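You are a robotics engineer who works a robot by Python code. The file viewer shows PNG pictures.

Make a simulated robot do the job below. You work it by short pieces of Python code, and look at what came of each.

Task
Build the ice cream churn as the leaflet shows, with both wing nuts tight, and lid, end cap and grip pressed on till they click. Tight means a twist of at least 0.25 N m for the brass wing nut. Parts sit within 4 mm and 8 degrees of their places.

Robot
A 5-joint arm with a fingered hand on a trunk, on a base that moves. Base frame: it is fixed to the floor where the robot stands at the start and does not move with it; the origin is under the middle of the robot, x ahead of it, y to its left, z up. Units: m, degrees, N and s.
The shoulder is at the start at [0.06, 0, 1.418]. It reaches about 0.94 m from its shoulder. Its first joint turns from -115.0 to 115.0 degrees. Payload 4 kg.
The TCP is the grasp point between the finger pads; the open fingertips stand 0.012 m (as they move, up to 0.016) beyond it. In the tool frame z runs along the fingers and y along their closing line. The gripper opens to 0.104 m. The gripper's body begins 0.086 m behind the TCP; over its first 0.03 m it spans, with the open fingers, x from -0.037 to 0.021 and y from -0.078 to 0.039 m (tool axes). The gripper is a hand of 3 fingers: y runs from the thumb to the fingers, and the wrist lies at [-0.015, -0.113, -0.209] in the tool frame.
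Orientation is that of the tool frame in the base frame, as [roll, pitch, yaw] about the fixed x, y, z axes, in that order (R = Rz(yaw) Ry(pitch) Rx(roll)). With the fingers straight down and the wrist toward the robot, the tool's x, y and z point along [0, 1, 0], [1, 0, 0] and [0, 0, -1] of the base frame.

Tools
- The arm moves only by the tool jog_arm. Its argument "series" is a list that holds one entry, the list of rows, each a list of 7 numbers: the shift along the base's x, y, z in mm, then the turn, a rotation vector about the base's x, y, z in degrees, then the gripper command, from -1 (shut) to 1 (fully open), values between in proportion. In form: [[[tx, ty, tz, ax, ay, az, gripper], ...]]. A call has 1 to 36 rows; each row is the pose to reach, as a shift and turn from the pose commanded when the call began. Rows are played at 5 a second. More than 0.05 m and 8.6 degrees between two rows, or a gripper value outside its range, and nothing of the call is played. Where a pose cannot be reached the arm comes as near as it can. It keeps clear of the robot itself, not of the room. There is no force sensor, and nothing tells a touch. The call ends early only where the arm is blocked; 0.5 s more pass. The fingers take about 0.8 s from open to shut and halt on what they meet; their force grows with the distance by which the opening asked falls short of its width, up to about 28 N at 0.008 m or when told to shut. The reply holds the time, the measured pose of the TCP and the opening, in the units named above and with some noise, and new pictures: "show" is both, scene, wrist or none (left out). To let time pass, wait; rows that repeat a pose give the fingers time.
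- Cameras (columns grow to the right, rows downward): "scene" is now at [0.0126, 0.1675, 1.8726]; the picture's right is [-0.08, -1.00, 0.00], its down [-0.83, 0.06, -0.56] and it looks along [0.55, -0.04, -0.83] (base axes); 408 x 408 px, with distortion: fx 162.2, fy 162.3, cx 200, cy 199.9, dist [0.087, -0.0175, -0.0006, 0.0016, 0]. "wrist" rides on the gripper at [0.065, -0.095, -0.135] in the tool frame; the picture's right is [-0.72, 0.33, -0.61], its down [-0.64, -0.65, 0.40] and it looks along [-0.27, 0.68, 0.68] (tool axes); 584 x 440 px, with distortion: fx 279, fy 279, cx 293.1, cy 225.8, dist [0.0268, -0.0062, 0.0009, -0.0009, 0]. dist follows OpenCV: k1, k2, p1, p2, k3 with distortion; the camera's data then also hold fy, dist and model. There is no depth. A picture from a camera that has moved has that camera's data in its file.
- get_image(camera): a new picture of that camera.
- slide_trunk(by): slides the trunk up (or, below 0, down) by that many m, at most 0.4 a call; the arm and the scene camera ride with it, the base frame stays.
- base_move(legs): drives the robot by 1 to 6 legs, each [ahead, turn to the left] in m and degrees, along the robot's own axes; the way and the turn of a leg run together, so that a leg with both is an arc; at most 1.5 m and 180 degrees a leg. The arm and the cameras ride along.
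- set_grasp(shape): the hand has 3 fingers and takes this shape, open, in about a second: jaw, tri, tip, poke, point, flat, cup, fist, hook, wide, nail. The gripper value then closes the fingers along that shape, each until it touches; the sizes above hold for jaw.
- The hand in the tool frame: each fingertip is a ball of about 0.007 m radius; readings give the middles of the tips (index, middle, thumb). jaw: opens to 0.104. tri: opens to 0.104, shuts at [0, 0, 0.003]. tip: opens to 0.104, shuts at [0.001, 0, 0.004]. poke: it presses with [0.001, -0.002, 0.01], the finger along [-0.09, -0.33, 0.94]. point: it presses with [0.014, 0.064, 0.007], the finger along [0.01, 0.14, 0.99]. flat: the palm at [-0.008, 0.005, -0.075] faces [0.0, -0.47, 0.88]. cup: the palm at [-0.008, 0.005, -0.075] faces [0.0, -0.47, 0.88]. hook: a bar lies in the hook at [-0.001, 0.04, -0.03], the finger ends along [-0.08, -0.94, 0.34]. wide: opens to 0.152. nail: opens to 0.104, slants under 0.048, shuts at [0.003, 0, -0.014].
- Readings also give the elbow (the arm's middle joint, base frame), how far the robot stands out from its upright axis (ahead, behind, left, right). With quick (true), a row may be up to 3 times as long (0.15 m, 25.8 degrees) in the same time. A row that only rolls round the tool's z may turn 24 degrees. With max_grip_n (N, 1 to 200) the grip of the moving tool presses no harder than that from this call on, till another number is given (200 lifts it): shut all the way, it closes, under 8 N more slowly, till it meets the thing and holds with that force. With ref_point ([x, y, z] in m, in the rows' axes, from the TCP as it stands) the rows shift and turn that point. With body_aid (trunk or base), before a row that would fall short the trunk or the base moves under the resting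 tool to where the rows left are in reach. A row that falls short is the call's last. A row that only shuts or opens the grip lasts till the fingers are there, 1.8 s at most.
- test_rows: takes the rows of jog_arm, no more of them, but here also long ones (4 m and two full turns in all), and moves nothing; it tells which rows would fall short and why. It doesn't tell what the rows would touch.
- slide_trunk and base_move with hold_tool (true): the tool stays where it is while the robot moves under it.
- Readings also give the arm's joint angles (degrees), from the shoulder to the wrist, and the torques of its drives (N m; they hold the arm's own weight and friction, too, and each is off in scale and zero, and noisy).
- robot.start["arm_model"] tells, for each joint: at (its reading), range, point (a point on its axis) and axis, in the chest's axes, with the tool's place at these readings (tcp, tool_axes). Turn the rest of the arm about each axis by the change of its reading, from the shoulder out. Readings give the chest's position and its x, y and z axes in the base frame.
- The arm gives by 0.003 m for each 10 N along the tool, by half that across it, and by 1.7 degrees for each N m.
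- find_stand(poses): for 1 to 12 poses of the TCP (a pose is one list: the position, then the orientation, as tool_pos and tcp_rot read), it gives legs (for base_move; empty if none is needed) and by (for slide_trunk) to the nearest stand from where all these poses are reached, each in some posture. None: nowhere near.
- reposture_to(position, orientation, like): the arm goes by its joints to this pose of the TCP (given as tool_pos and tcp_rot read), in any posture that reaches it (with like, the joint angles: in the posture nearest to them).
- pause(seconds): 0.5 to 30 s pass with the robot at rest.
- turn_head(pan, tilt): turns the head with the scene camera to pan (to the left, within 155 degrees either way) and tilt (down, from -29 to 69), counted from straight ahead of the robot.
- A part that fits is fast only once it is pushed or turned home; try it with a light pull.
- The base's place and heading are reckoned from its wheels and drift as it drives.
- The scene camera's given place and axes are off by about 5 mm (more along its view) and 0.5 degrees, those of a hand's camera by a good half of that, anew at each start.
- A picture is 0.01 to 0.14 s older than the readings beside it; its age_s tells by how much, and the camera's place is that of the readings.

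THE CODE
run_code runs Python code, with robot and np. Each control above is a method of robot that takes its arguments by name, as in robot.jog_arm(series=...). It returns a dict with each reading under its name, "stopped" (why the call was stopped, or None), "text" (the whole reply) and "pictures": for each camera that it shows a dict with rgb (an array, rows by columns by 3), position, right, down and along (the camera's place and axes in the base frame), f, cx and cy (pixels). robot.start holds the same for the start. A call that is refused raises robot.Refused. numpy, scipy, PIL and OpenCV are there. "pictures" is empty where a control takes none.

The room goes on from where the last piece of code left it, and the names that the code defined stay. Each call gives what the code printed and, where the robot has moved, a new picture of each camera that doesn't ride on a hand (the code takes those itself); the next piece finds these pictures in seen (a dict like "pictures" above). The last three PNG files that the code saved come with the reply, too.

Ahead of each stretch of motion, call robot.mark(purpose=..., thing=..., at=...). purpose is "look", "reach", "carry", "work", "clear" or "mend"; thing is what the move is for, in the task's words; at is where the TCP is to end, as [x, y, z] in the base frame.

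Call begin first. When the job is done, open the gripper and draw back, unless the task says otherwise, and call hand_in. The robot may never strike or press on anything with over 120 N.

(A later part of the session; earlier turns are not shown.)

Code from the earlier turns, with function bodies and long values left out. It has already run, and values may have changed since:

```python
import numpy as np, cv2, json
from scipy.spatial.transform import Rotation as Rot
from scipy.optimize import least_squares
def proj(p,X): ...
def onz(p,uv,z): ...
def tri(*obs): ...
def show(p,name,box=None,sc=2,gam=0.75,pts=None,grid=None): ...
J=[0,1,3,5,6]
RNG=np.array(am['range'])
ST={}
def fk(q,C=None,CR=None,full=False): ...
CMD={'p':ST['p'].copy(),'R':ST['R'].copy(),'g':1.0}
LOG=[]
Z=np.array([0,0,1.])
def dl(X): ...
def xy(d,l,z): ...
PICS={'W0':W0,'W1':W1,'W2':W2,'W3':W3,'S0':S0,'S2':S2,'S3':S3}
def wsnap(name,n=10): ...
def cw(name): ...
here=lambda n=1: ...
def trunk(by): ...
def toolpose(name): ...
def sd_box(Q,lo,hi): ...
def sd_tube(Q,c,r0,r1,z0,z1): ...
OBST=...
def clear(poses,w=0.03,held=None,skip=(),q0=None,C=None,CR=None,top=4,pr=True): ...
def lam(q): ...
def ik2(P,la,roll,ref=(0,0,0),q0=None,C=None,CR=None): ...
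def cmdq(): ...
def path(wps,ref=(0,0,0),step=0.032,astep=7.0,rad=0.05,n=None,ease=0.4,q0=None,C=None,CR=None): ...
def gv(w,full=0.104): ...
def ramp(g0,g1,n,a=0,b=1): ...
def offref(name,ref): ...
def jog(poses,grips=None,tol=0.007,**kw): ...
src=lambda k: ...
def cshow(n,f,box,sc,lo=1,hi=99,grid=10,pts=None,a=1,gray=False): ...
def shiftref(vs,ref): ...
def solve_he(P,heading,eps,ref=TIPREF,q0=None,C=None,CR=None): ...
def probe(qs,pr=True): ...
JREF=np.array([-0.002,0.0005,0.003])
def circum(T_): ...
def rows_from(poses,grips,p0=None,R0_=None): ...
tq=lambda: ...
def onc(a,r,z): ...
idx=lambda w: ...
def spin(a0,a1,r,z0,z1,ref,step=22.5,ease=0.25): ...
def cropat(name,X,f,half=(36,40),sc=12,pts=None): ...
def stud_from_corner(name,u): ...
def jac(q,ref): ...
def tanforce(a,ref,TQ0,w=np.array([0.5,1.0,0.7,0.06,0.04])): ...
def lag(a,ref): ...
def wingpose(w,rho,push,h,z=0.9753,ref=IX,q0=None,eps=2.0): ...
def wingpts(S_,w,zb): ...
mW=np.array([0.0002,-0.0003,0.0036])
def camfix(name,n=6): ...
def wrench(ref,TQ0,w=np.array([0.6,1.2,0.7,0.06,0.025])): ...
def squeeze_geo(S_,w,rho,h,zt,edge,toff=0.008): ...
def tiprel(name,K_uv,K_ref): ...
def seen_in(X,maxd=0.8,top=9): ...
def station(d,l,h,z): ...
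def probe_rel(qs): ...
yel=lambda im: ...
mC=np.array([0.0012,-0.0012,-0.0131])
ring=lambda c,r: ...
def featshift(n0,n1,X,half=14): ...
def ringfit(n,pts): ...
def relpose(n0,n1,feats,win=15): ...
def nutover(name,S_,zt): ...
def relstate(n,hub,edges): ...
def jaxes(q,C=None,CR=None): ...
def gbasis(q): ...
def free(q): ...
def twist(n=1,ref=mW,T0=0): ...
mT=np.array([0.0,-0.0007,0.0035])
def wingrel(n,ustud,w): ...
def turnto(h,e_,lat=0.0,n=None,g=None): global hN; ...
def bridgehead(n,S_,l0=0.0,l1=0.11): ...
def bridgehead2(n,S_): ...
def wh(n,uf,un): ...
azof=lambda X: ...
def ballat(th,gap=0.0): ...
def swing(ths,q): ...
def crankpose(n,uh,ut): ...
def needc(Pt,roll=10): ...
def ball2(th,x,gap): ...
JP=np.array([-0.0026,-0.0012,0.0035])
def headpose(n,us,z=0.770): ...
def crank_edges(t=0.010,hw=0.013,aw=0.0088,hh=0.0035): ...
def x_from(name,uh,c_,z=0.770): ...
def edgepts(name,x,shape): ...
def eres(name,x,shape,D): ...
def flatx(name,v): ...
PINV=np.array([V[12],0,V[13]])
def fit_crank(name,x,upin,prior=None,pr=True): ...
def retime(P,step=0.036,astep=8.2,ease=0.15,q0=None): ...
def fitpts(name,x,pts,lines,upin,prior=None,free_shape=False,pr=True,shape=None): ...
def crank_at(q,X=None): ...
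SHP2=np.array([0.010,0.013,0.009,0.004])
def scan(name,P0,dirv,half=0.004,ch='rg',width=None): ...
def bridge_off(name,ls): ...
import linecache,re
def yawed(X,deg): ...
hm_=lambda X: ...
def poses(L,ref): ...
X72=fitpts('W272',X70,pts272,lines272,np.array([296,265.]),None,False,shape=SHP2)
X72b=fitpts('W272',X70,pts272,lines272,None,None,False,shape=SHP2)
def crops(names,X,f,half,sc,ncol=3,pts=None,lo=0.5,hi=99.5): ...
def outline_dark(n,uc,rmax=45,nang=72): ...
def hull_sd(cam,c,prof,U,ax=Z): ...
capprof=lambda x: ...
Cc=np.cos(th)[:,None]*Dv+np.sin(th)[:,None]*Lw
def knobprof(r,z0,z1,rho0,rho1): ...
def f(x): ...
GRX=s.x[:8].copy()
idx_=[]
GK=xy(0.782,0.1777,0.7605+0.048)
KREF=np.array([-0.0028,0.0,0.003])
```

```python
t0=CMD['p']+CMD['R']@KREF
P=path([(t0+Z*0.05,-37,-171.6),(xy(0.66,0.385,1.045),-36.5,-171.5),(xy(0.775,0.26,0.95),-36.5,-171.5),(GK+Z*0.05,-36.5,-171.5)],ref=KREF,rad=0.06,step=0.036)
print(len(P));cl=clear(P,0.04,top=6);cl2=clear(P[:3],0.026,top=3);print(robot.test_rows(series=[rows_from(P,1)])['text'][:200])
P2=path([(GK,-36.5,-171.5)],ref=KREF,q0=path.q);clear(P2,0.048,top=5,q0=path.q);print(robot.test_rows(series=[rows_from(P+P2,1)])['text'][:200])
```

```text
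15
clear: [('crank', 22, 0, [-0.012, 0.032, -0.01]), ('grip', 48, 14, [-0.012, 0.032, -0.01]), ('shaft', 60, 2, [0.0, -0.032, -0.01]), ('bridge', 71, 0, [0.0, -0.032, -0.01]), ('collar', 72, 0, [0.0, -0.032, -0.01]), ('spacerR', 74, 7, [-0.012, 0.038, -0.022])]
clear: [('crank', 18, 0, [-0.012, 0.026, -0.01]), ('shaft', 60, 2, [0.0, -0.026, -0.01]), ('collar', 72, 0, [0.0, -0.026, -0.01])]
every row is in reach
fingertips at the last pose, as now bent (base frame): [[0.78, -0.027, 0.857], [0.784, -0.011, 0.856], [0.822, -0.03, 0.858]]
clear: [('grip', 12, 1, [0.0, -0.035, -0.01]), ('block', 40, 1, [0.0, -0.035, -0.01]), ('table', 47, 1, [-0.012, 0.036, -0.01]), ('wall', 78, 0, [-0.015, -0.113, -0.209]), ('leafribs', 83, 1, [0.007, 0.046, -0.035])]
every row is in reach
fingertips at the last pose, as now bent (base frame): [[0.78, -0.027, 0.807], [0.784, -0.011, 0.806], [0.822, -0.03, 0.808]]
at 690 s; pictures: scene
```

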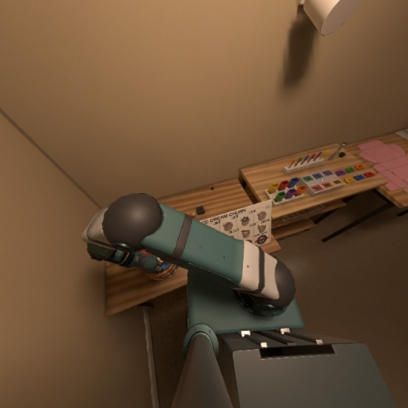

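```python
print([dl(p_-CMD['p']).round(3).tolist() for p_,R_ in P[:3]])
robot.mark(purpose='reach',thing='grip',at=GK.tolist())
jog(P,ramp(gv(0.026),gv(0.05),len(P),0.1,0.7),max_grip_n=200)
W=wsnap('W273',8);print(W['tips'].round(4).tolist())
gpts=lambda c,ax=Z:np.vstack([c+np.array(ax)*z+r*Cc for r,z in[(0.011,0),(0.0148,0.044),(0.0148,0.053)]])
show(PICS['W273'],'w.png',sc=2,gam=0.7,pts=proj(cw('W273'),gpts(xy(0.782,0.1777,0.7605))))
crops(['W273'],xy(0.782,0.1777,0.79),'a.png',50,9,ncol=1,pts=gpts(xy(0.782,0.1777,0.7605)))
```

```text
[[-0.0, -0.0, 0.023], [0.011, -0.004, 0.047], [0.041, -0.015, 0.049]]
t 693.3 dl [0.78   0.1767 0.8603] err [-1.5  2.  -1.4] [-0.3 -0.  -0.1] w 0.049 q [ -22.4   83.6   53.6   79.3 -171.3] tq [  0.18 -20.04  -5.23   0.32  -0.05] zc 1.3029
W273 vs cmd: read [-1.5  2.  -1.4] [-0.27 -0.04 -0.09] cam [-0.7  0.1 -2.4] [-0.11  0.06  0.03] fk [-2.1  1.5 -1.4] [-0.13  0.01 -0.01]
[[0.0061, 0.0327, 0.0038], [-0.0112, 0.032, 0.0037], [-0.0013, -0.032, 0.0032]]
at 693 s; pictures: scene, w.png, a.png
```

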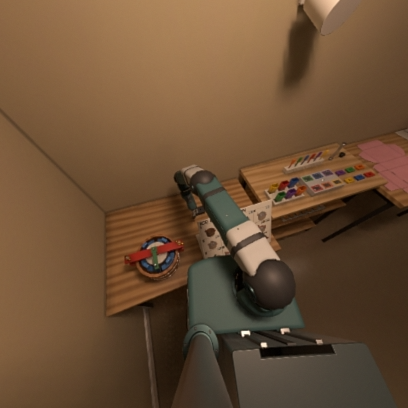

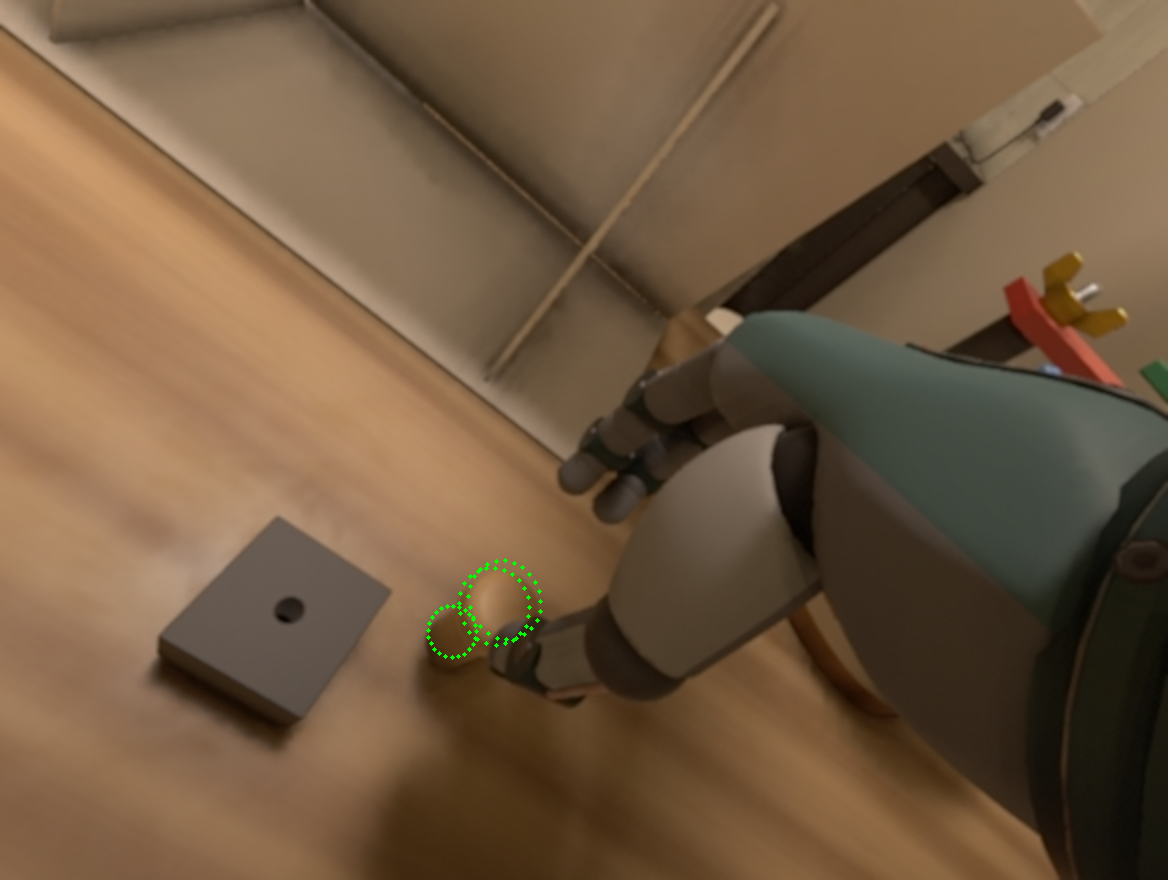

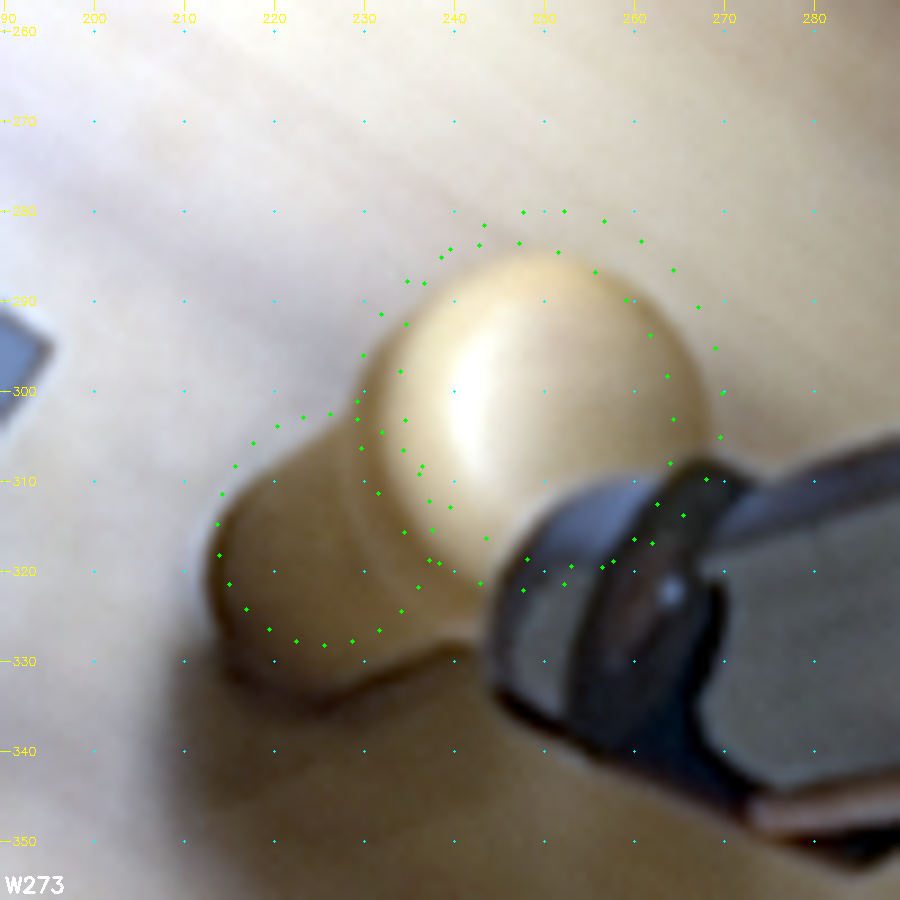

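```python
def fit_grip(n,kn,sm,c0,free_z=False,tilt=False,cam=None,ax0=Z,pr=True):
    cam=cw(n) if cam is None else cam;ax0=np.array(ax0,float);e1=np.cross(ax0,[1,0.1,0]);e1/=np.linalg.norm(e1);e2=np.cross(ax0,e1)
    def un(x): ax=ax0+x[3]*e1+x[4]*e2;return c0+x[0]*e1+x[1]*e2+x[2]*ax0,ax/np.linalg.norm(ax)
    def f(x):
        c,ax=un(x);return np.r_[hull_sd(cam,c,knobprof(*GRX[3:8]),np.array(kn),ax)/0.4,hull_sd(cam,c,[(GRX[2],0),(GRX[2],0.04)],np.array(sm),ax)/0.4,x[2]/(0.003 if free_z else 1e-5),x[3:]/(0.1 if tilt else 1e-4)]
    s=least_squares(f,np.zeros(5),x_scale=[1e-3]*3+[0.02]*2);c,ax=un(s.x)
    if pr: print(n,'res',s.fun[:-3].round(1))
    return c,ax
kn=[(249,284.5),(268.3,303),(262,290),(229.3,300),(236,290.5)];sm=[(212.3,321),(217,311),(225,306),(224,334.5),(235,330)]
for fz in(False,True):
    c,ax=fit_grip('W273',kn,sm,xy(0.782,0.1777,0.7605),fz);print(dl(c),dl(offref('W273',KREF)))
```

```text
W273 res [ 2.6 -2.   0.  -0.7  2.1 -0.9 -1.2 -2.3  1.2  0.1]
[0.7867 0.179  0.7605] [-0.0007 -0.0001 -0.0024]
W273 res [ 2.6 -1.9  0.1 -0.7  2.1 -0.8 -1.2 -2.3  1.2  0.1]
[0.7866 0.179  0.7603] [-0.0007 -0.0001 -0.0024]
at 693 s; pictures: none, as the robot has not moved
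```

```python
print('block hole',dl(onz(cw('W273'),(144.7,305),0.786)))
GK=xy(0.7862,0.179,0.7605+0.048)-offref('W273',KREF)*[1,1,0.5]
P=path([(GK+Z*0.025,-36.5,-171.5),(GK,-36.5,-171.5)],ref=KREF,step=0.014);print(len(P));clear(P,0.048,top=3,skip=('grip',))
jog(P,gv(0.046))
W=wsnap('W274',8);print(W['tips'].round(4).tolist())
crops(['W274'],xy(0.7862,0.179,0.795),'a.png',60,8,ncol=1,pts=gpts(xy(0.7862,0.179,0.7605)))
```

```text
block hole [0.8167 0.119  0.786 ]
4
clear: [('block', 42, 3, [0.0, -0.035, -0.01]), ('table', 48, 3, [-0.012, 0.036, -0.01]), ('wall', 74, 2, [-0.015, -0.113, -0.209])]
t 694.4 dl [0.7854 0.1768 0.8109] err [-1.4  0.6 -2. ] [-0.3 -0.  -0.2] w 0.0454 q [ -22.5   93.9   40.6   82.  -171.2] tq [  0.43 -20.16  -5.44   0.28  -0.08] zc 1.3029
W274 vs cmd: read [-1.4  0.6 -2. ] [-0.26 -0.03 -0.17] cam [-1.2  0.3 -2.3] [-0.05  0.12 -0.1 ] fk [-1.6  1.4 -0.8] [-0.16  0.03 -0.07]
[[0.0061, 0.0292, 0.0039], [-0.0114, 0.0302, 0.004], [0.0001, -0.0309, 0.0029]]
at 694 s; pictures: scene, a.png
```

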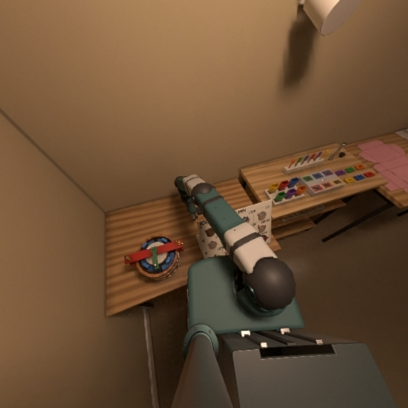

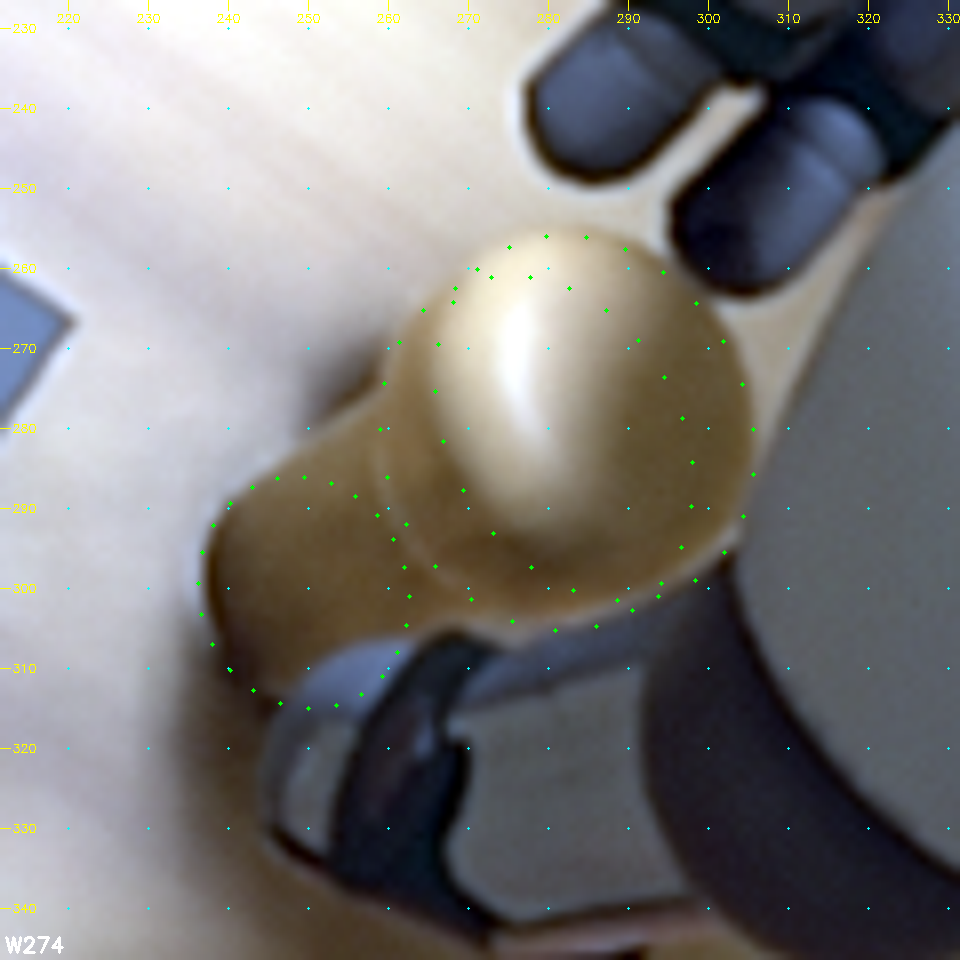

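```python
jog(here(1),-1.0,max_grip_n=14)
W=wsnap('W275',8);print(W['tips'].round(4).tolist(),circum(W['tips']))
crops(['W275'],xy(0.7862,0.179,0.795),'a.png',50,10,ncol=1,pts=gpts(xy(0.7862,0.179,0.7605)))
```

```text
t 696.1 dl [0.7855 0.1768 0.8111] err [-1.2  0.6 -1.8] [-0.3 -0.  -0.2] w 0.0241 q [ -22.5   93.8   40.8   81.8 -171.2] tq [  0.45 -19.98  -5.53   0.35  -0.06] zc 1.3029
W275 vs cmd: read [-1.2  0.6 -1.8] [-0.26 -0.03 -0.17] cam [-1.1  0.2 -2.1] [-0.05  0.04 -0.09] fk [-1.6  1.4 -0.9] [-0.18 -0.07 -0.07]
[[0.0063, 0.0174, 0.0037], [-0.0111, 0.0179, 0.0041], [-0.0005, -0.0211, 0.0028]] (array([-0.0029, -0.0008]), np.float64(0.020425003016019527))
at 696 s; pictures: scene, a.png
```

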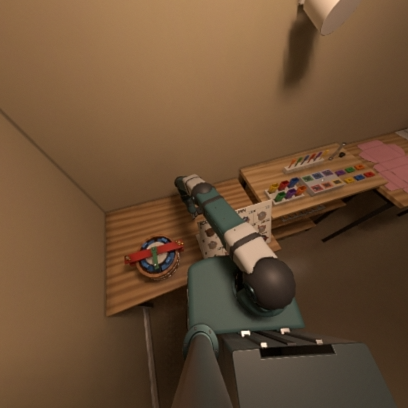

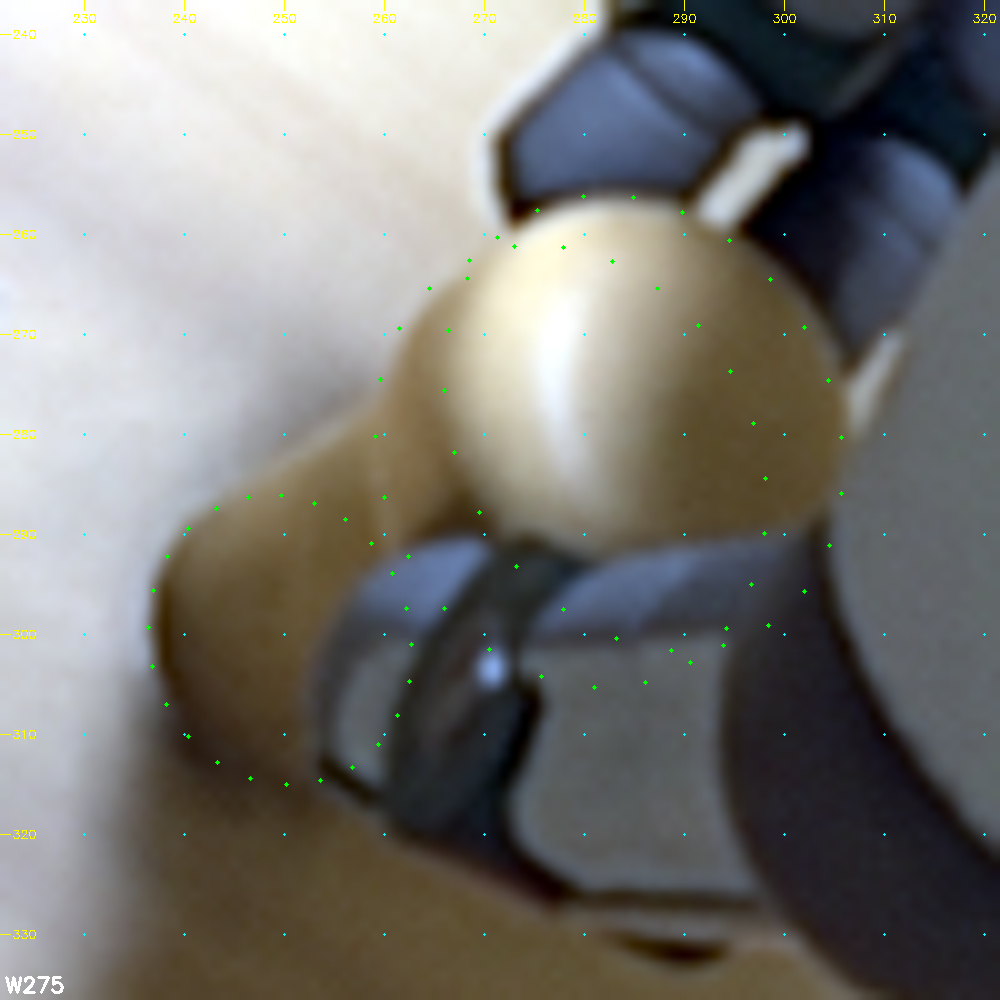

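```python
kn=[(283,255.7),(273,259.5),(296,260.5),(303,269),(306.3,278),(263,269.5)];sm=[(237,298),(240,290),(245,286),(255,280.5),(239.5,308.5),(245,314.5)]
c,ax=fit_grip('W275',kn,sm,xy(0.7862,0.179,0.7605),False,True);tp,tR=toolpose('W275');print(dl(c),dl(ax))
GB=(c-tp)@tR;GA=ax@tR;print('GB',GB,'GA',GA,'knob centre in tool',GB+GA*0.047)
tp,tR=toolpose('W272');Rw=tR@Rot.from_rotvec((X72[:3]+X72b[:3])/2).as_matrix();PA=Rw[:,2];PT0=tp+tR@X72[3:]+tR@Rot.from_rotvec(X72[:3]).apply(PINV)-offref('W272',np.zeros(3));print('pin top',dl(PT0),'axis',dl(PA))
def ik_ax(P,axw,ref,axt,q0,C=None):
    "ref at P, tool vector axt along world axw"
    def f(q):
        p,R=fk(q,C);return np.r_[(p+R@ref-P)*10,R@axt-axw]
    r=least_squares(f,np.clip(q0,RNG[J,0]+.2,RNG[J,1]-.2),bounds=(RNG[J,0],RNG[J,1]),x_scale=50,xtol=1e-10,ftol=1e-12);return r.x,np.linalg.norm(r.fun)
qh,e=ik_ax(PT0+PA*0.028,PA,GB,GA,np.array([-73,45,95,72,-165.]));print(qh.round(1),e,lam(qh))
qe,e=ik_ax(PT0-PA*0.05,PA,GB,GA,qh);print(qe.round(1),e,lam(qe))
heldG=np.array([np.r_[GB+GA*z,r] for z,r in[(0.008,0.0135),(0.022,0.012),(0.046,0.016)]])
c0=CMD['p']+CMD['R']@GB
P=path([(c0+Z*0.10,-36.5,-171.3),(xy(0.76,0.28,0.96),-36,-170),(xy(0.62,0.40,1.055),-35,-167),(PT0+PA*0.028,lam(qh),qh[4])],ref=GB,rad=0.07,step=0.034)
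print(len(P));clear(P[1:],0.03,held=heldG,top=6,skip=('grip',));print(robot.test_rows(series=[rows_from(P,-1)])['text'][:100])
```

```text
W275 res [ 1.3  0.6  0.1 -0.9 -1.2 -1.9 -0.6  0.9  1.2 -1.8 -0.9  1. ]
[0.7864 0.1794 0.7605] [0.0005 0.0003 1.    ]
GB [-0.0073  0.      0.0499] GA [ 0.0889 -0.014  -0.9959] knob centre in tool [-0.0032 -0.0006  0.0031]
pin top [0.4945 0.4352 1.0098] axis [-0.1066 -0.0359  0.9937]
[ -74.5   33.3  110.    68.1 -164.2] 1.3880947528829255e-06 -31.420806117766432
[ -73.6   44.2  107.2   60.  -164.4] 1.388094698675654e-06 -31.361727720171473
17
clear: [('crank', 20, 15, [-0.007, -0.0, 0.042]), ('block', 35, 0, [-0.007, -0.0, 0.042]), ('table', 41, 0, [-0.007, -0.0, 0.042]), ('shaft', 50, 12, [-0.007, -0.0, 0.042]), ('collar', 71, 13, [-0.007, -0.0, 0.042]), ('wall', 74, 0, [-0.015, -0.113, -0.209])]
every row is in reach
fingertips at the last pose, as now bent (base frame): [[0.57, 0.28, 1.082], [
at 696 s; pictures: scene
```

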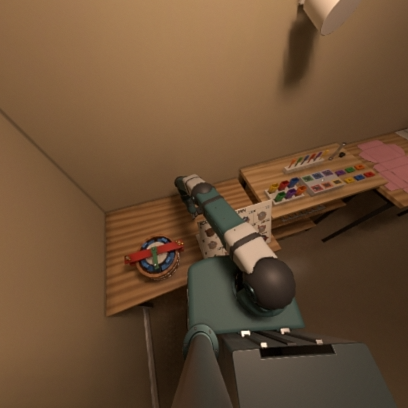

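```python
robot.mark(purpose='carry',thing='grip',at=fk(qe)[0].tolist())
jog(P,-1.0)
W=wsnap('W276',10);print(W['tips'].round(4).tolist(),circum(W['tips']))
tp,tR=toolpose('W276')
cshow('W276','a.png',(100,215,330,375),5,pts=proj(cw('W276'),np.vstack([PT0,PT0-PA*0.035,gpts(tp+tR@GB,tR@GA)])))
cshow('W276','b.png',(195,245,315,350),10,grid=5)
```

```text
t 700.1 dl [0.4871 0.4302 1.0877] err [-0.7  0.4 -0.1] [ 0.1 -0.2 -0.1] w 0.0242 q [ -74.8   33.2  110.1   68.  -163.9] tq [  0.7  -13.26  -5.23   0.34  -0.08] zc 1.3029
W276 vs cmd: read [-0.7  0.4 -0.1] [ 0.09 -0.25 -0.05] cam [0.3 1.3 0.1] [-0.11 -0.04  0.05] fk [-0.7  1.   0.1] [-0.02 -0.2  -0.02]
[[0.0064, 0.0161, 0.004], [-0.0114, 0.0175, 0.0031], [-0.0005, -0.0211, 0.0028]] (array([-0.0039, -0.0012]), np.float64(0.02016560718255473))
at 700 s; pictures: scene, a.png, b.png
```

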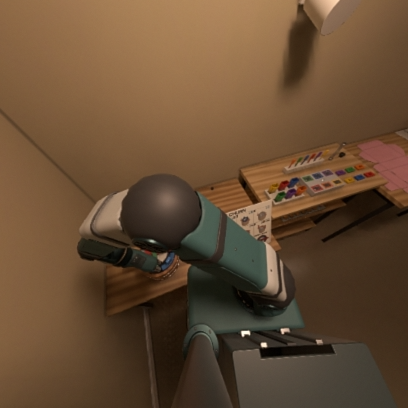

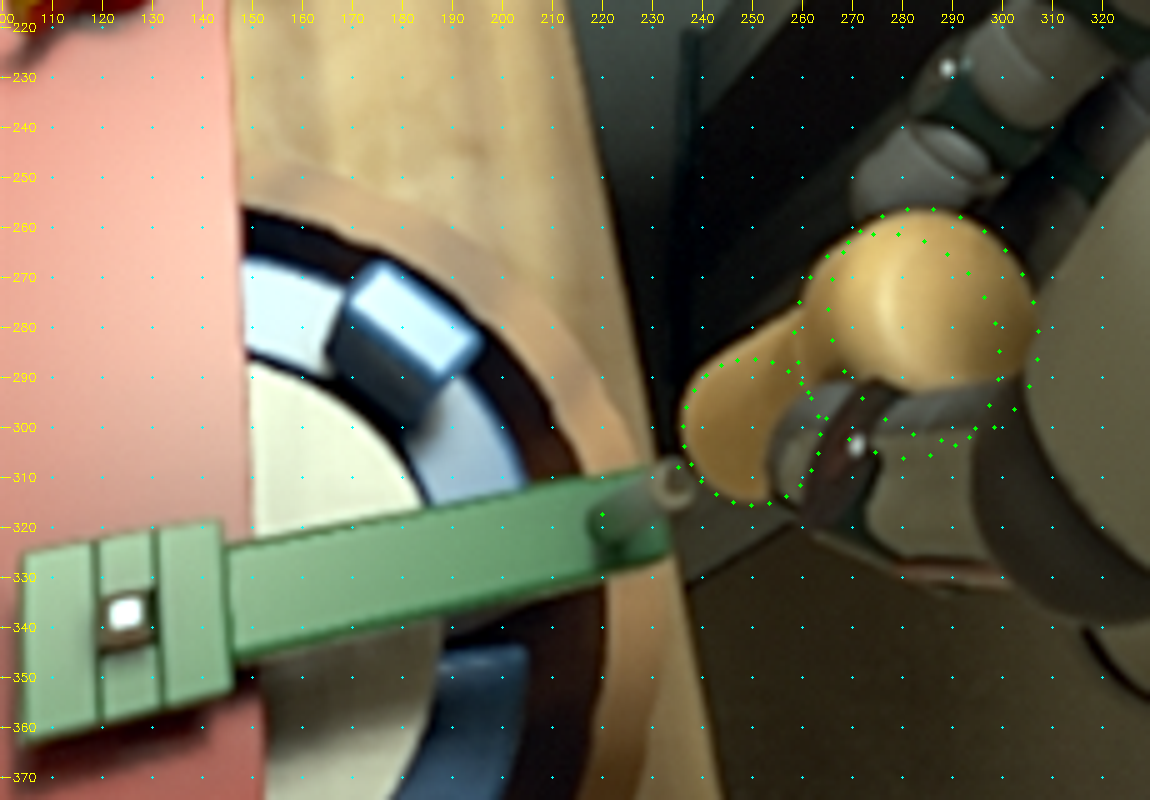

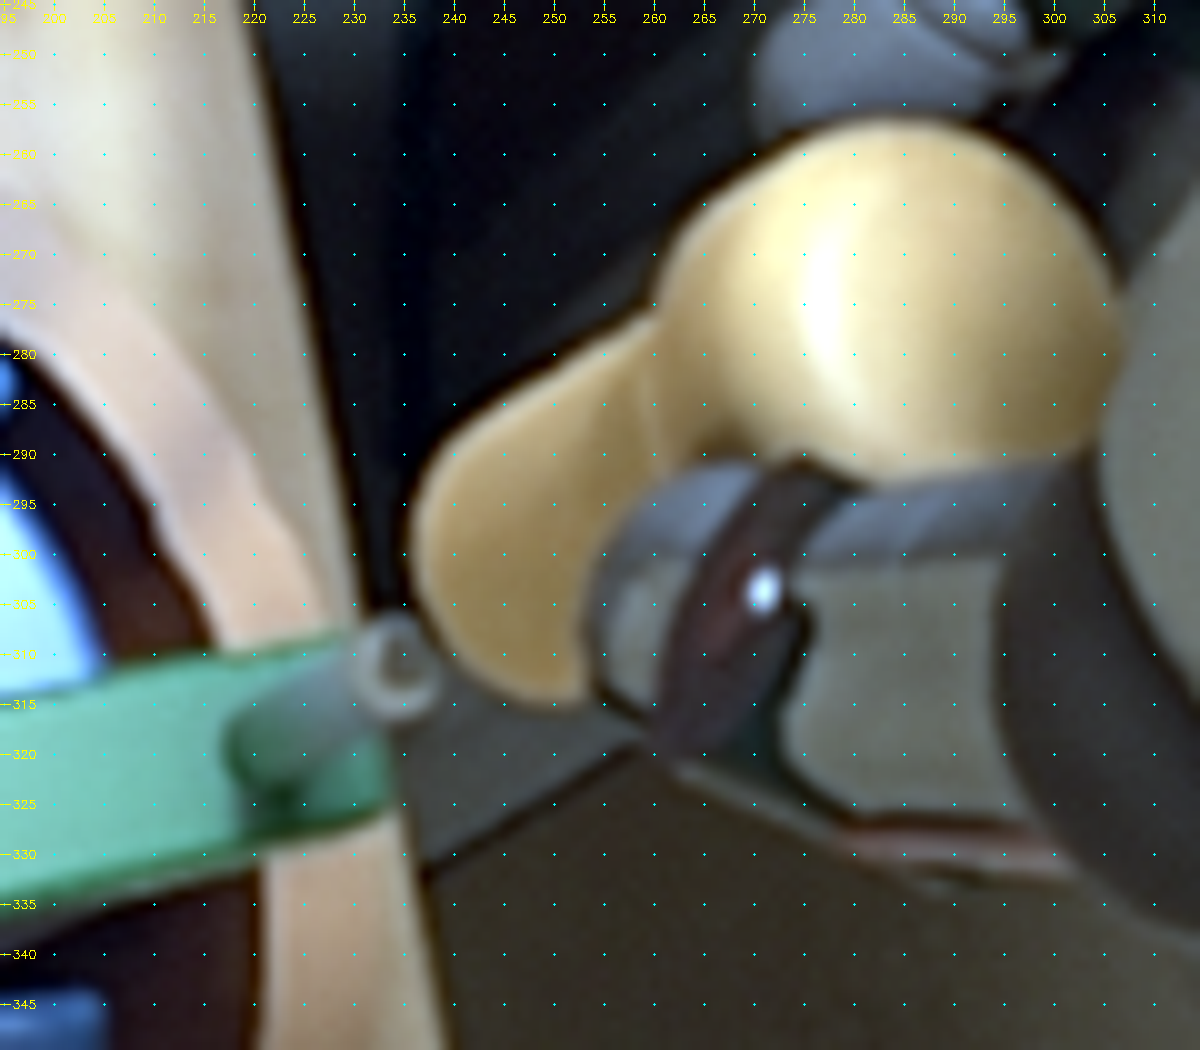

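```python
cshow('W276','a.png',(95,308,160,373),14,grid=5)
cshow('W276','b.png',(208,296,248,334),24,grid=2,hi=99)
kn=[(284,256.1),(273,259.3),(296,260),(303,267.5),(307.2,278),(263,268)];sm=[(235.5,298),(239,289),(245,284.3),(255,279),(238.5,309),(245,314.5),(250,315.6)]
tp,tR=toolpose('W276')
c,ax=fit_grip('W276',kn,sm,tp+tR@GB,False,True,ax0=tR@GA);print(dl(c),dl(ax),(c-tp)@tR,ax@tR)
c2,ax2=fit_grip('W276',kn,sm,tp+tR@GB,True,True,ax0=tR@GA);print(dl(c2),dl(ax2),(c2-tp)@tR,ax2@tR)
```

```text
W276 res [-0.9  0.9 -0.1  0.3  0.5  0.3 -0.7  0.8  1.8 -0.8 -0.6  0.4  1.3]
[0.4929 0.4349 1.0378] [-0.1423 -0.0289  0.9894] [-0.006  -0.0004  0.05  ] [ 0.0597  0.0058 -0.9982]
W276 res [-0.4  0.9  0.1  0.1 -0.1 -0.5 -0.6  0.7  1.6 -0.9 -0.6  0.3  1. ]
[0.4936 0.4352 1.0405] [-0.1198 -0.0168  0.9927] [-0.0053 -0.0014  0.0476] [ 0.0681 -0.0186 -0.9975]
at 700 s; pictures: a.png, b.png
```

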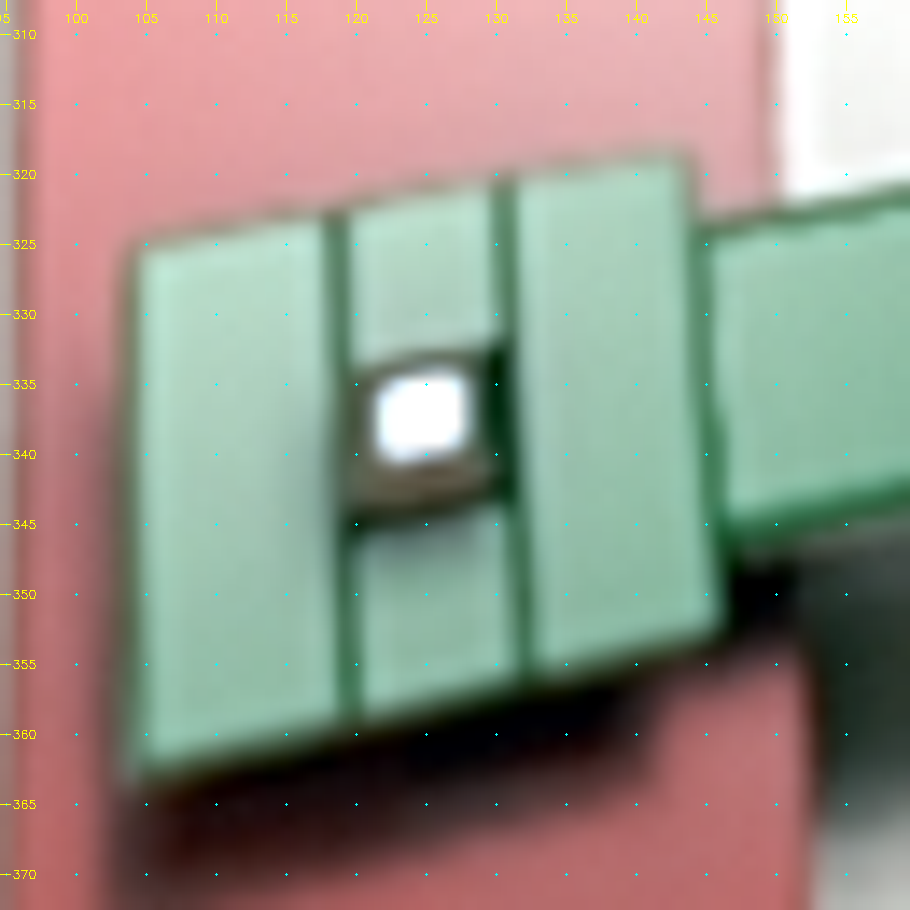

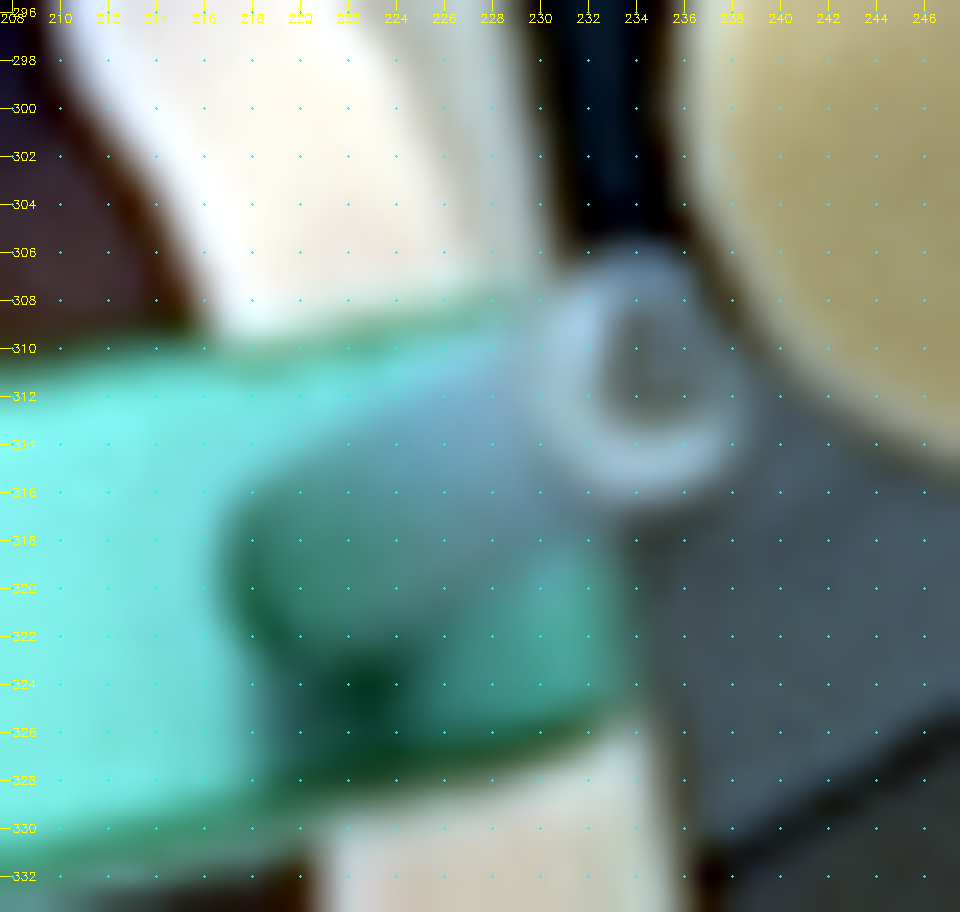

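```python
a,b=cw('W272'),cw('W276')
for nm,u1,u2 in[('shaft',(158,277.5),(124.7,337.3)),('pin ring',(296,265.3),(234.1,311.2)),('pin top',(297.3,264),(234.9,310.6)),('pin base',(268,283.5),(221.3,319.3)),('A',(127.6,261.3),(103.7,324.3)),('B',(178.5,263.2),(143.7,317.8)),('C',(125.3,310.8),(103.7,364.3)),('D',(180.5,307),(146.7,353.5))]:
    X,e=tri((a,u1),(b,u2));print(nm,dl(X).round(4),(e*1e3).round(1))
print('shaft on z',dl(onz(a,(158,277.5),0.994)),dl(onz(b,(124.7,337.3),0.994)))
pts276=[((-1,1,0,'h','h'),(103.7,324.3)),((1,1,0,'h','h'),(143.7,317.8)),((-1,-1,0,'h','h'),(103.7,364.3)),((1,-1,0,'h','h'),(146.7,353.5)),
((-1,1,0,'k','h'),(118.5,322)),((-1,-1,0,'k','h'),(119.5,360)),((1,1,0,'k','h'),(130.5,320)),((1,-1,0,'k','h'),(132.3,356.8)),((1,1,0,'k','k'),(131,331.8)),((-1,-1,0,'k','k'),(119.2,346))]
lines276=[((1,0),[(147,322.8),(157,321.2),(212,310),(226,307.8)])]
tp,tR=toolpose('W276');tp0,tR0=toolpose('W272');x_=np.r_[Rot.from_matrix(tR.T@tR0@Rot.from_rotvec(X72[:3]).as_matrix()).as_rotvec(),(tp0+tR0@X72[3:]-tp)@tR]
X76=fitpts('W276',x_,pts276,lines276,np.array([234.3,311]),None,False,shape=SHP2)
Rw=tR@Rot.from_rotvec(X76[:3]).as_matrix();print('pin top',dl(tp+tR@X76[3:]+Rw@PINV),'base px',proj(b,tp+tR@X76[3:]+Rw@(PINV*[1,1,0])))
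for z in(1.007,1.009,1.011,1.013): print(z,dl(onz(a,(296,265.3),z)).round(4),dl(onz(b,(234.1,311.2),z)).round(4))
```

```text
shaft [0.5731 0.4358 0.9974] [0.3 0.3]
pin ring [0.4971 0.4376 1.0126] [0.2 0.2]
pin top [0.4968 0.4373 1.014 ] [0.3 0.3]
pin base [0.4989 0.4385 0.9796] [0.4 0.4]
A [0.5851 0.4224 0.9866] [0. 0.]
B [0.5595 0.4236 0.9851] [0.1 0.1]
C [0.5861 0.4494 0.9916] [0.4 0.4]
D [0.5601 0.4497 0.9867] [0.7 0.7]
shaft on z [0.5726 0.4345 0.994 ] [0.5728 0.4357 0.994 ]
W276 hole [0.5725 0.4363 0.9857] heading 177.8 pitch 1.3 roll -0.2 rms 1.06 tool [ 0.0426 -0.0492  0.1158] grip [-0.0101 -0.0032  0.0863] shape [0.01  0.013 0.009 0.004] sd deg [1.1 2.  1.8] mm [0.1 0.2 1.2]
pin top [0.499  0.4391 1.0233] base px [224.4315 318.2302]
1.007 [0.4926 0.4353 1.007 ] [0.495  0.4372 1.007 ]
1.009 [0.4943 0.436  1.009 ] [0.4957 0.4374 1.009 ]
1.011 [0.4959 0.4368 1.011 ] [0.4964 0.4376 1.011 ]
1.013 [0.4975 0.4375 1.013 ] [0.4971 0.4378 1.013 ]
at 700 s; pictures: none, as the robot has not moved
```

```python
pb=onz(b,(221.3,319.3),0.977);pr_=onz(b,(234.1,311.2),1.011);PA=(pr_-pb)/np.linalg.norm(pr_-pb);print('axis',dl(PA),dl(pb))
GB=np.array([-0.0064,-0.0003,0.05]);GA=np.array([0.062,-0.006,-0.998]);GA/=np.linalg.norm(GA)
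tp,tR=toolpose('W276');print('grip axis',dl(tR@GA),'base',dl(tp+tR@GB))
PT=pr_+PA*0.0015-offref('W276',GB);print('pin top (cmd frame)',dl(PT))
AXW=xy(-0.118,-0.03,0.9926)-xy(0,0,0);AXW/=np.linalg.norm(AXW)
q1,e=ik_ax(PT+AXW*0.003,AXW,GB,GA,cmdq());print(q1,lam(q1))
P=path([(PT+AXW*0.012,lam(q1),q1[4]),(PT+AXW*0.003,lam(q1),q1[4])],ref=GB,step=0.008);print(len(P))
jog(P,-1.0)
W=wsnap('W277',10);print(W['tips'].round(4).tolist(),circum(W['tips']));TQ1=tq()-free(ST['q'])
tp,tR=toolpose('W277')
cshow('W277','b.png',(205,245,315,345),11,grid=5,pts=proj(cw('W277'),np.vstack([tp+tR@GB,PT,PT-PA*0.0355])))
```

```text
axis [-0.0471 -0.0278  0.9985] [0.498  0.4386 0.977 ]
grip axis [-0.1328 -0.0218  0.9909] base [0.4925 0.4351 1.0378]
pin top (cmd frame) [0.4963 0.4364 1.0124]
Traceback (most recent call last):
  File "code32", line 36, in qof
    return least_squares(f,q0,x_scale=50).x
           ~~~~~~~~~~~~~^^^^^^^^^^^^^^^^^
  File "code32", line 35, in <lambda>
    f=lambda q:(lambda a:np.r_[(a[0]-p)*10,Rot.from_matrix(a[1]@R.T).as_rotvec()])(fk(q,C,CR))
                                                                                   ~~^^^^^^^^
  File "code3", line 21, in fk
    o=fk_chest(q,full)
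  File "code3", line 6, in fk_chest
    pts.append(R@PT[j]+t)
               ~^~~~~~
ValueError: matmul: Input operand 1 does not have enough dimensions (has 0, gufunc core with signature (n?,k),(k,m?)->(n?,m?) requires 1)
at 700 s; pictures: none, as the robot has not moved
```

```python
PINT=PT.copy()
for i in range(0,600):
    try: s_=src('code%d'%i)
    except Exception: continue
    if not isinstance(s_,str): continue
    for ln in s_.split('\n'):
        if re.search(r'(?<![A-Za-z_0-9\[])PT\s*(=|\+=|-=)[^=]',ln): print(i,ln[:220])
PT=np.array(robot.start['arm_model']['point'])
p_,R_=fk(ST['q']);print('fk-check',((p_-CMD['p'])*1e3).round(1),'expected [-0.7 1.0 0.1]')
import types
def gnames(fn,seen_):
    out=set()
    def walk(co):
        for n in co.co_names: yield n
        for k in co.co_consts:
            if isinstance(k,types.CodeType): yield from walk(k)
    for n in walk(fn.__code__):
        if n in globals() and n not in seen_:
            seen_.add(n);v=globals()[n]
            if isinstance(v,types.FunctionType): out|=gnames(v,seen_)
            elif not isinstance(v,types.ModuleType): out.add(n)
    return out
sn=set();NM=set()
for fn in[path,jog,wsnap,clear,twist,free,cw,toolpose,proj,onz,dl,xy,shiftref,ik_ax,fit_grip,fitpts,cshow,crops,trunk,solve_he,retime,probe,azof]+list(OBST.values()): NM|=gnames(fn,sn)
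print(sorted(NM))
```

```text
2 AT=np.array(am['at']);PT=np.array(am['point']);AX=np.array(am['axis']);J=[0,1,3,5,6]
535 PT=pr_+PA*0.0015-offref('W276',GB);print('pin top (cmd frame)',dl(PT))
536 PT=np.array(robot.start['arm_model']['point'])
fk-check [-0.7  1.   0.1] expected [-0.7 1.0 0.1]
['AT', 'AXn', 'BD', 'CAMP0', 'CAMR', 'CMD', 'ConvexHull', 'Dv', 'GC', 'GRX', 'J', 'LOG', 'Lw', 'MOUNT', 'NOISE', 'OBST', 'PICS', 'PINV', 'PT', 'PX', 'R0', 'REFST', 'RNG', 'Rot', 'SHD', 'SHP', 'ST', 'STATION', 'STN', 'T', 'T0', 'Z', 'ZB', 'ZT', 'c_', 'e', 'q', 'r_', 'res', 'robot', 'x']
at 700 s; pictures: none, as the robot has not moved
```

```python
AXW=xy(-0.108,-0.028,0.9937)-xy(0,0,0);AXW/=np.linalg.norm(AXW)
q1,e=ik_ax(PINT+AXW*0.003,AXW,GB,GA,cmdq());print(q1,lam(q1))
P=path([(PINT+AXW*0.012,lam(q1),q1[4]),(PINT+AXW*0.003,lam(q1),q1[4])],ref=GB,step=0.008);print(len(P))
jog(P,-1.0)
W=wsnap('W277',10);print(W['tips'].round(4).tolist(),circum(W['tips']));TQ1=tq()-free(ST['q'])
tp,tR=toolpose('W277')
cshow('W277','b.png',(205,245,315,345),11,grid=5,pts=proj(cw('W277'),np.vstack([tp+tR@GB,PINT,PINT-PA*0.0355])))
```

```text
[ -73.9351   36.8037  108.6261   66.5715 -166.4917] -32.00133575473643
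3
t 701.2 dl [0.4925 0.4321 1.0641] err [-0.1 -0.1 -1.4] [ 0.1 -0.3 -0.2] w 0.0242 q [ -74.1   36.8  108.9   66.1 -166.2] tq [ -0.17 -14.72  -4.47   0.25  -0.04] zc 1.3029
W277 vs cmd: read [-0.1 -0.1 -1.4] [ 0.07 -0.3  -0.18] cam [-2.6 -0.1 -0.8] [ 0.08 -0.06  0.12] fk [-1.3  0.5 -1.4] [ 0.02 -0.26 -0.07]
[[0.0074, 0.0158, 0.0041], [-0.0114, 0.0175, 0.0031], [-0.0005, -0.0211, 0.0028]] (array([-0.0036, -0.0011]), np.float64(0.020201781825355297))
at 701 s; pictures: scene, b.png
```

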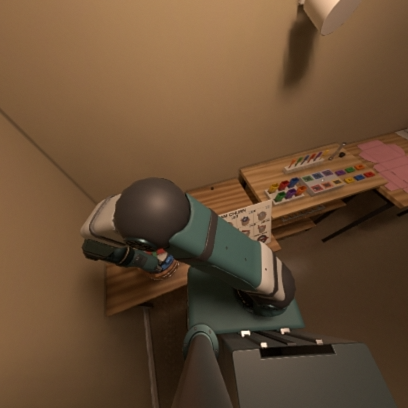

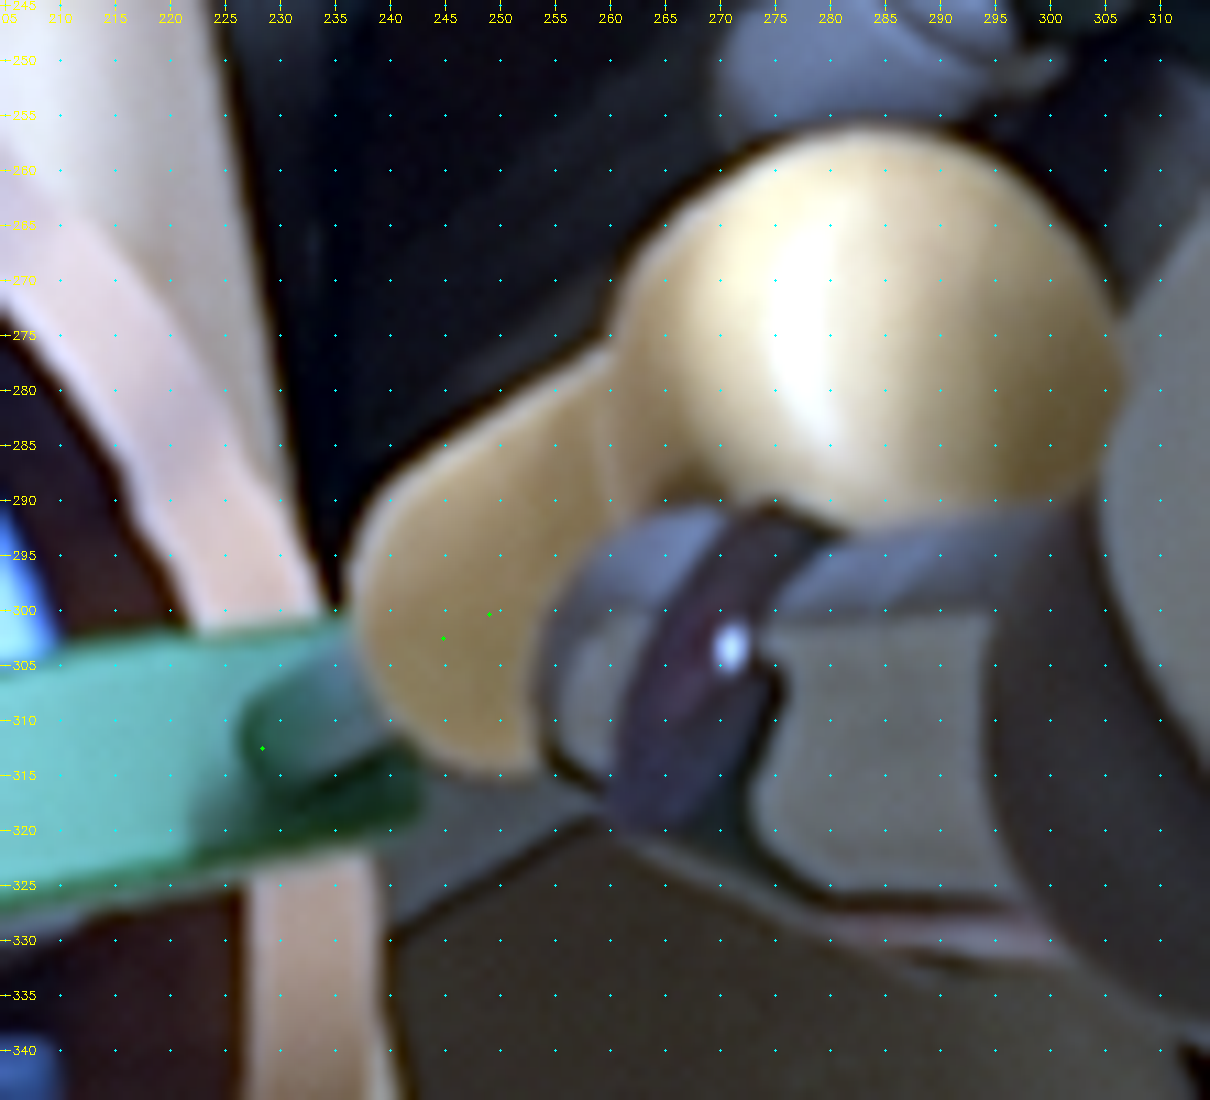

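```python
P=shiftref([-AXW*z for z in(0.002,0.0045,0.008,0.012)],GB)
jog(P,-1.0)
W=wsnap('W278',8);print(W['tips'].round(4).tolist(),(tq()-free(ST['q'])-TQ1).round(2))
tp,tR=toolpose('W278')
cshow('W278','b.png',(205,245,315,345),11,grid=5,pts=proj(cw('W278'),np.vstack([tp+tR@GB,PINT-PA*0.0355])))
cshow('W278','a.png',(100,215,330,375),5)
```

```text
t 702.3 dl [0.4942 0.4325 1.0532] err [ 0.3 -0.1 -0.4] [ 0.2 -0.2 -0. ] w 0.0243 q [ -73.9   38.4  108.3   65.1 -166.4] tq [  0.63 -14.88  -4.63   0.22  -0.07] zc 1.3029
W278 vs cmd: read [ 0.3 -0.1 -0.4] [ 0.23 -0.2  -0.03] cam [0.1 0.6 0.2] [ 0.03 -0.12  0.14] fk [-0.3  1.2 -0.1] [ 0.08 -0.19  0.05]
[[0.0074, 0.0158, 0.0041], [-0.0114, 0.0175, 0.0031], [-0.0005, -0.0211, 0.0028]] [ 0.8   0.08 -0.25 -0.03 -0.03]
at 702 s; pictures: scene, b.png, a.png
```

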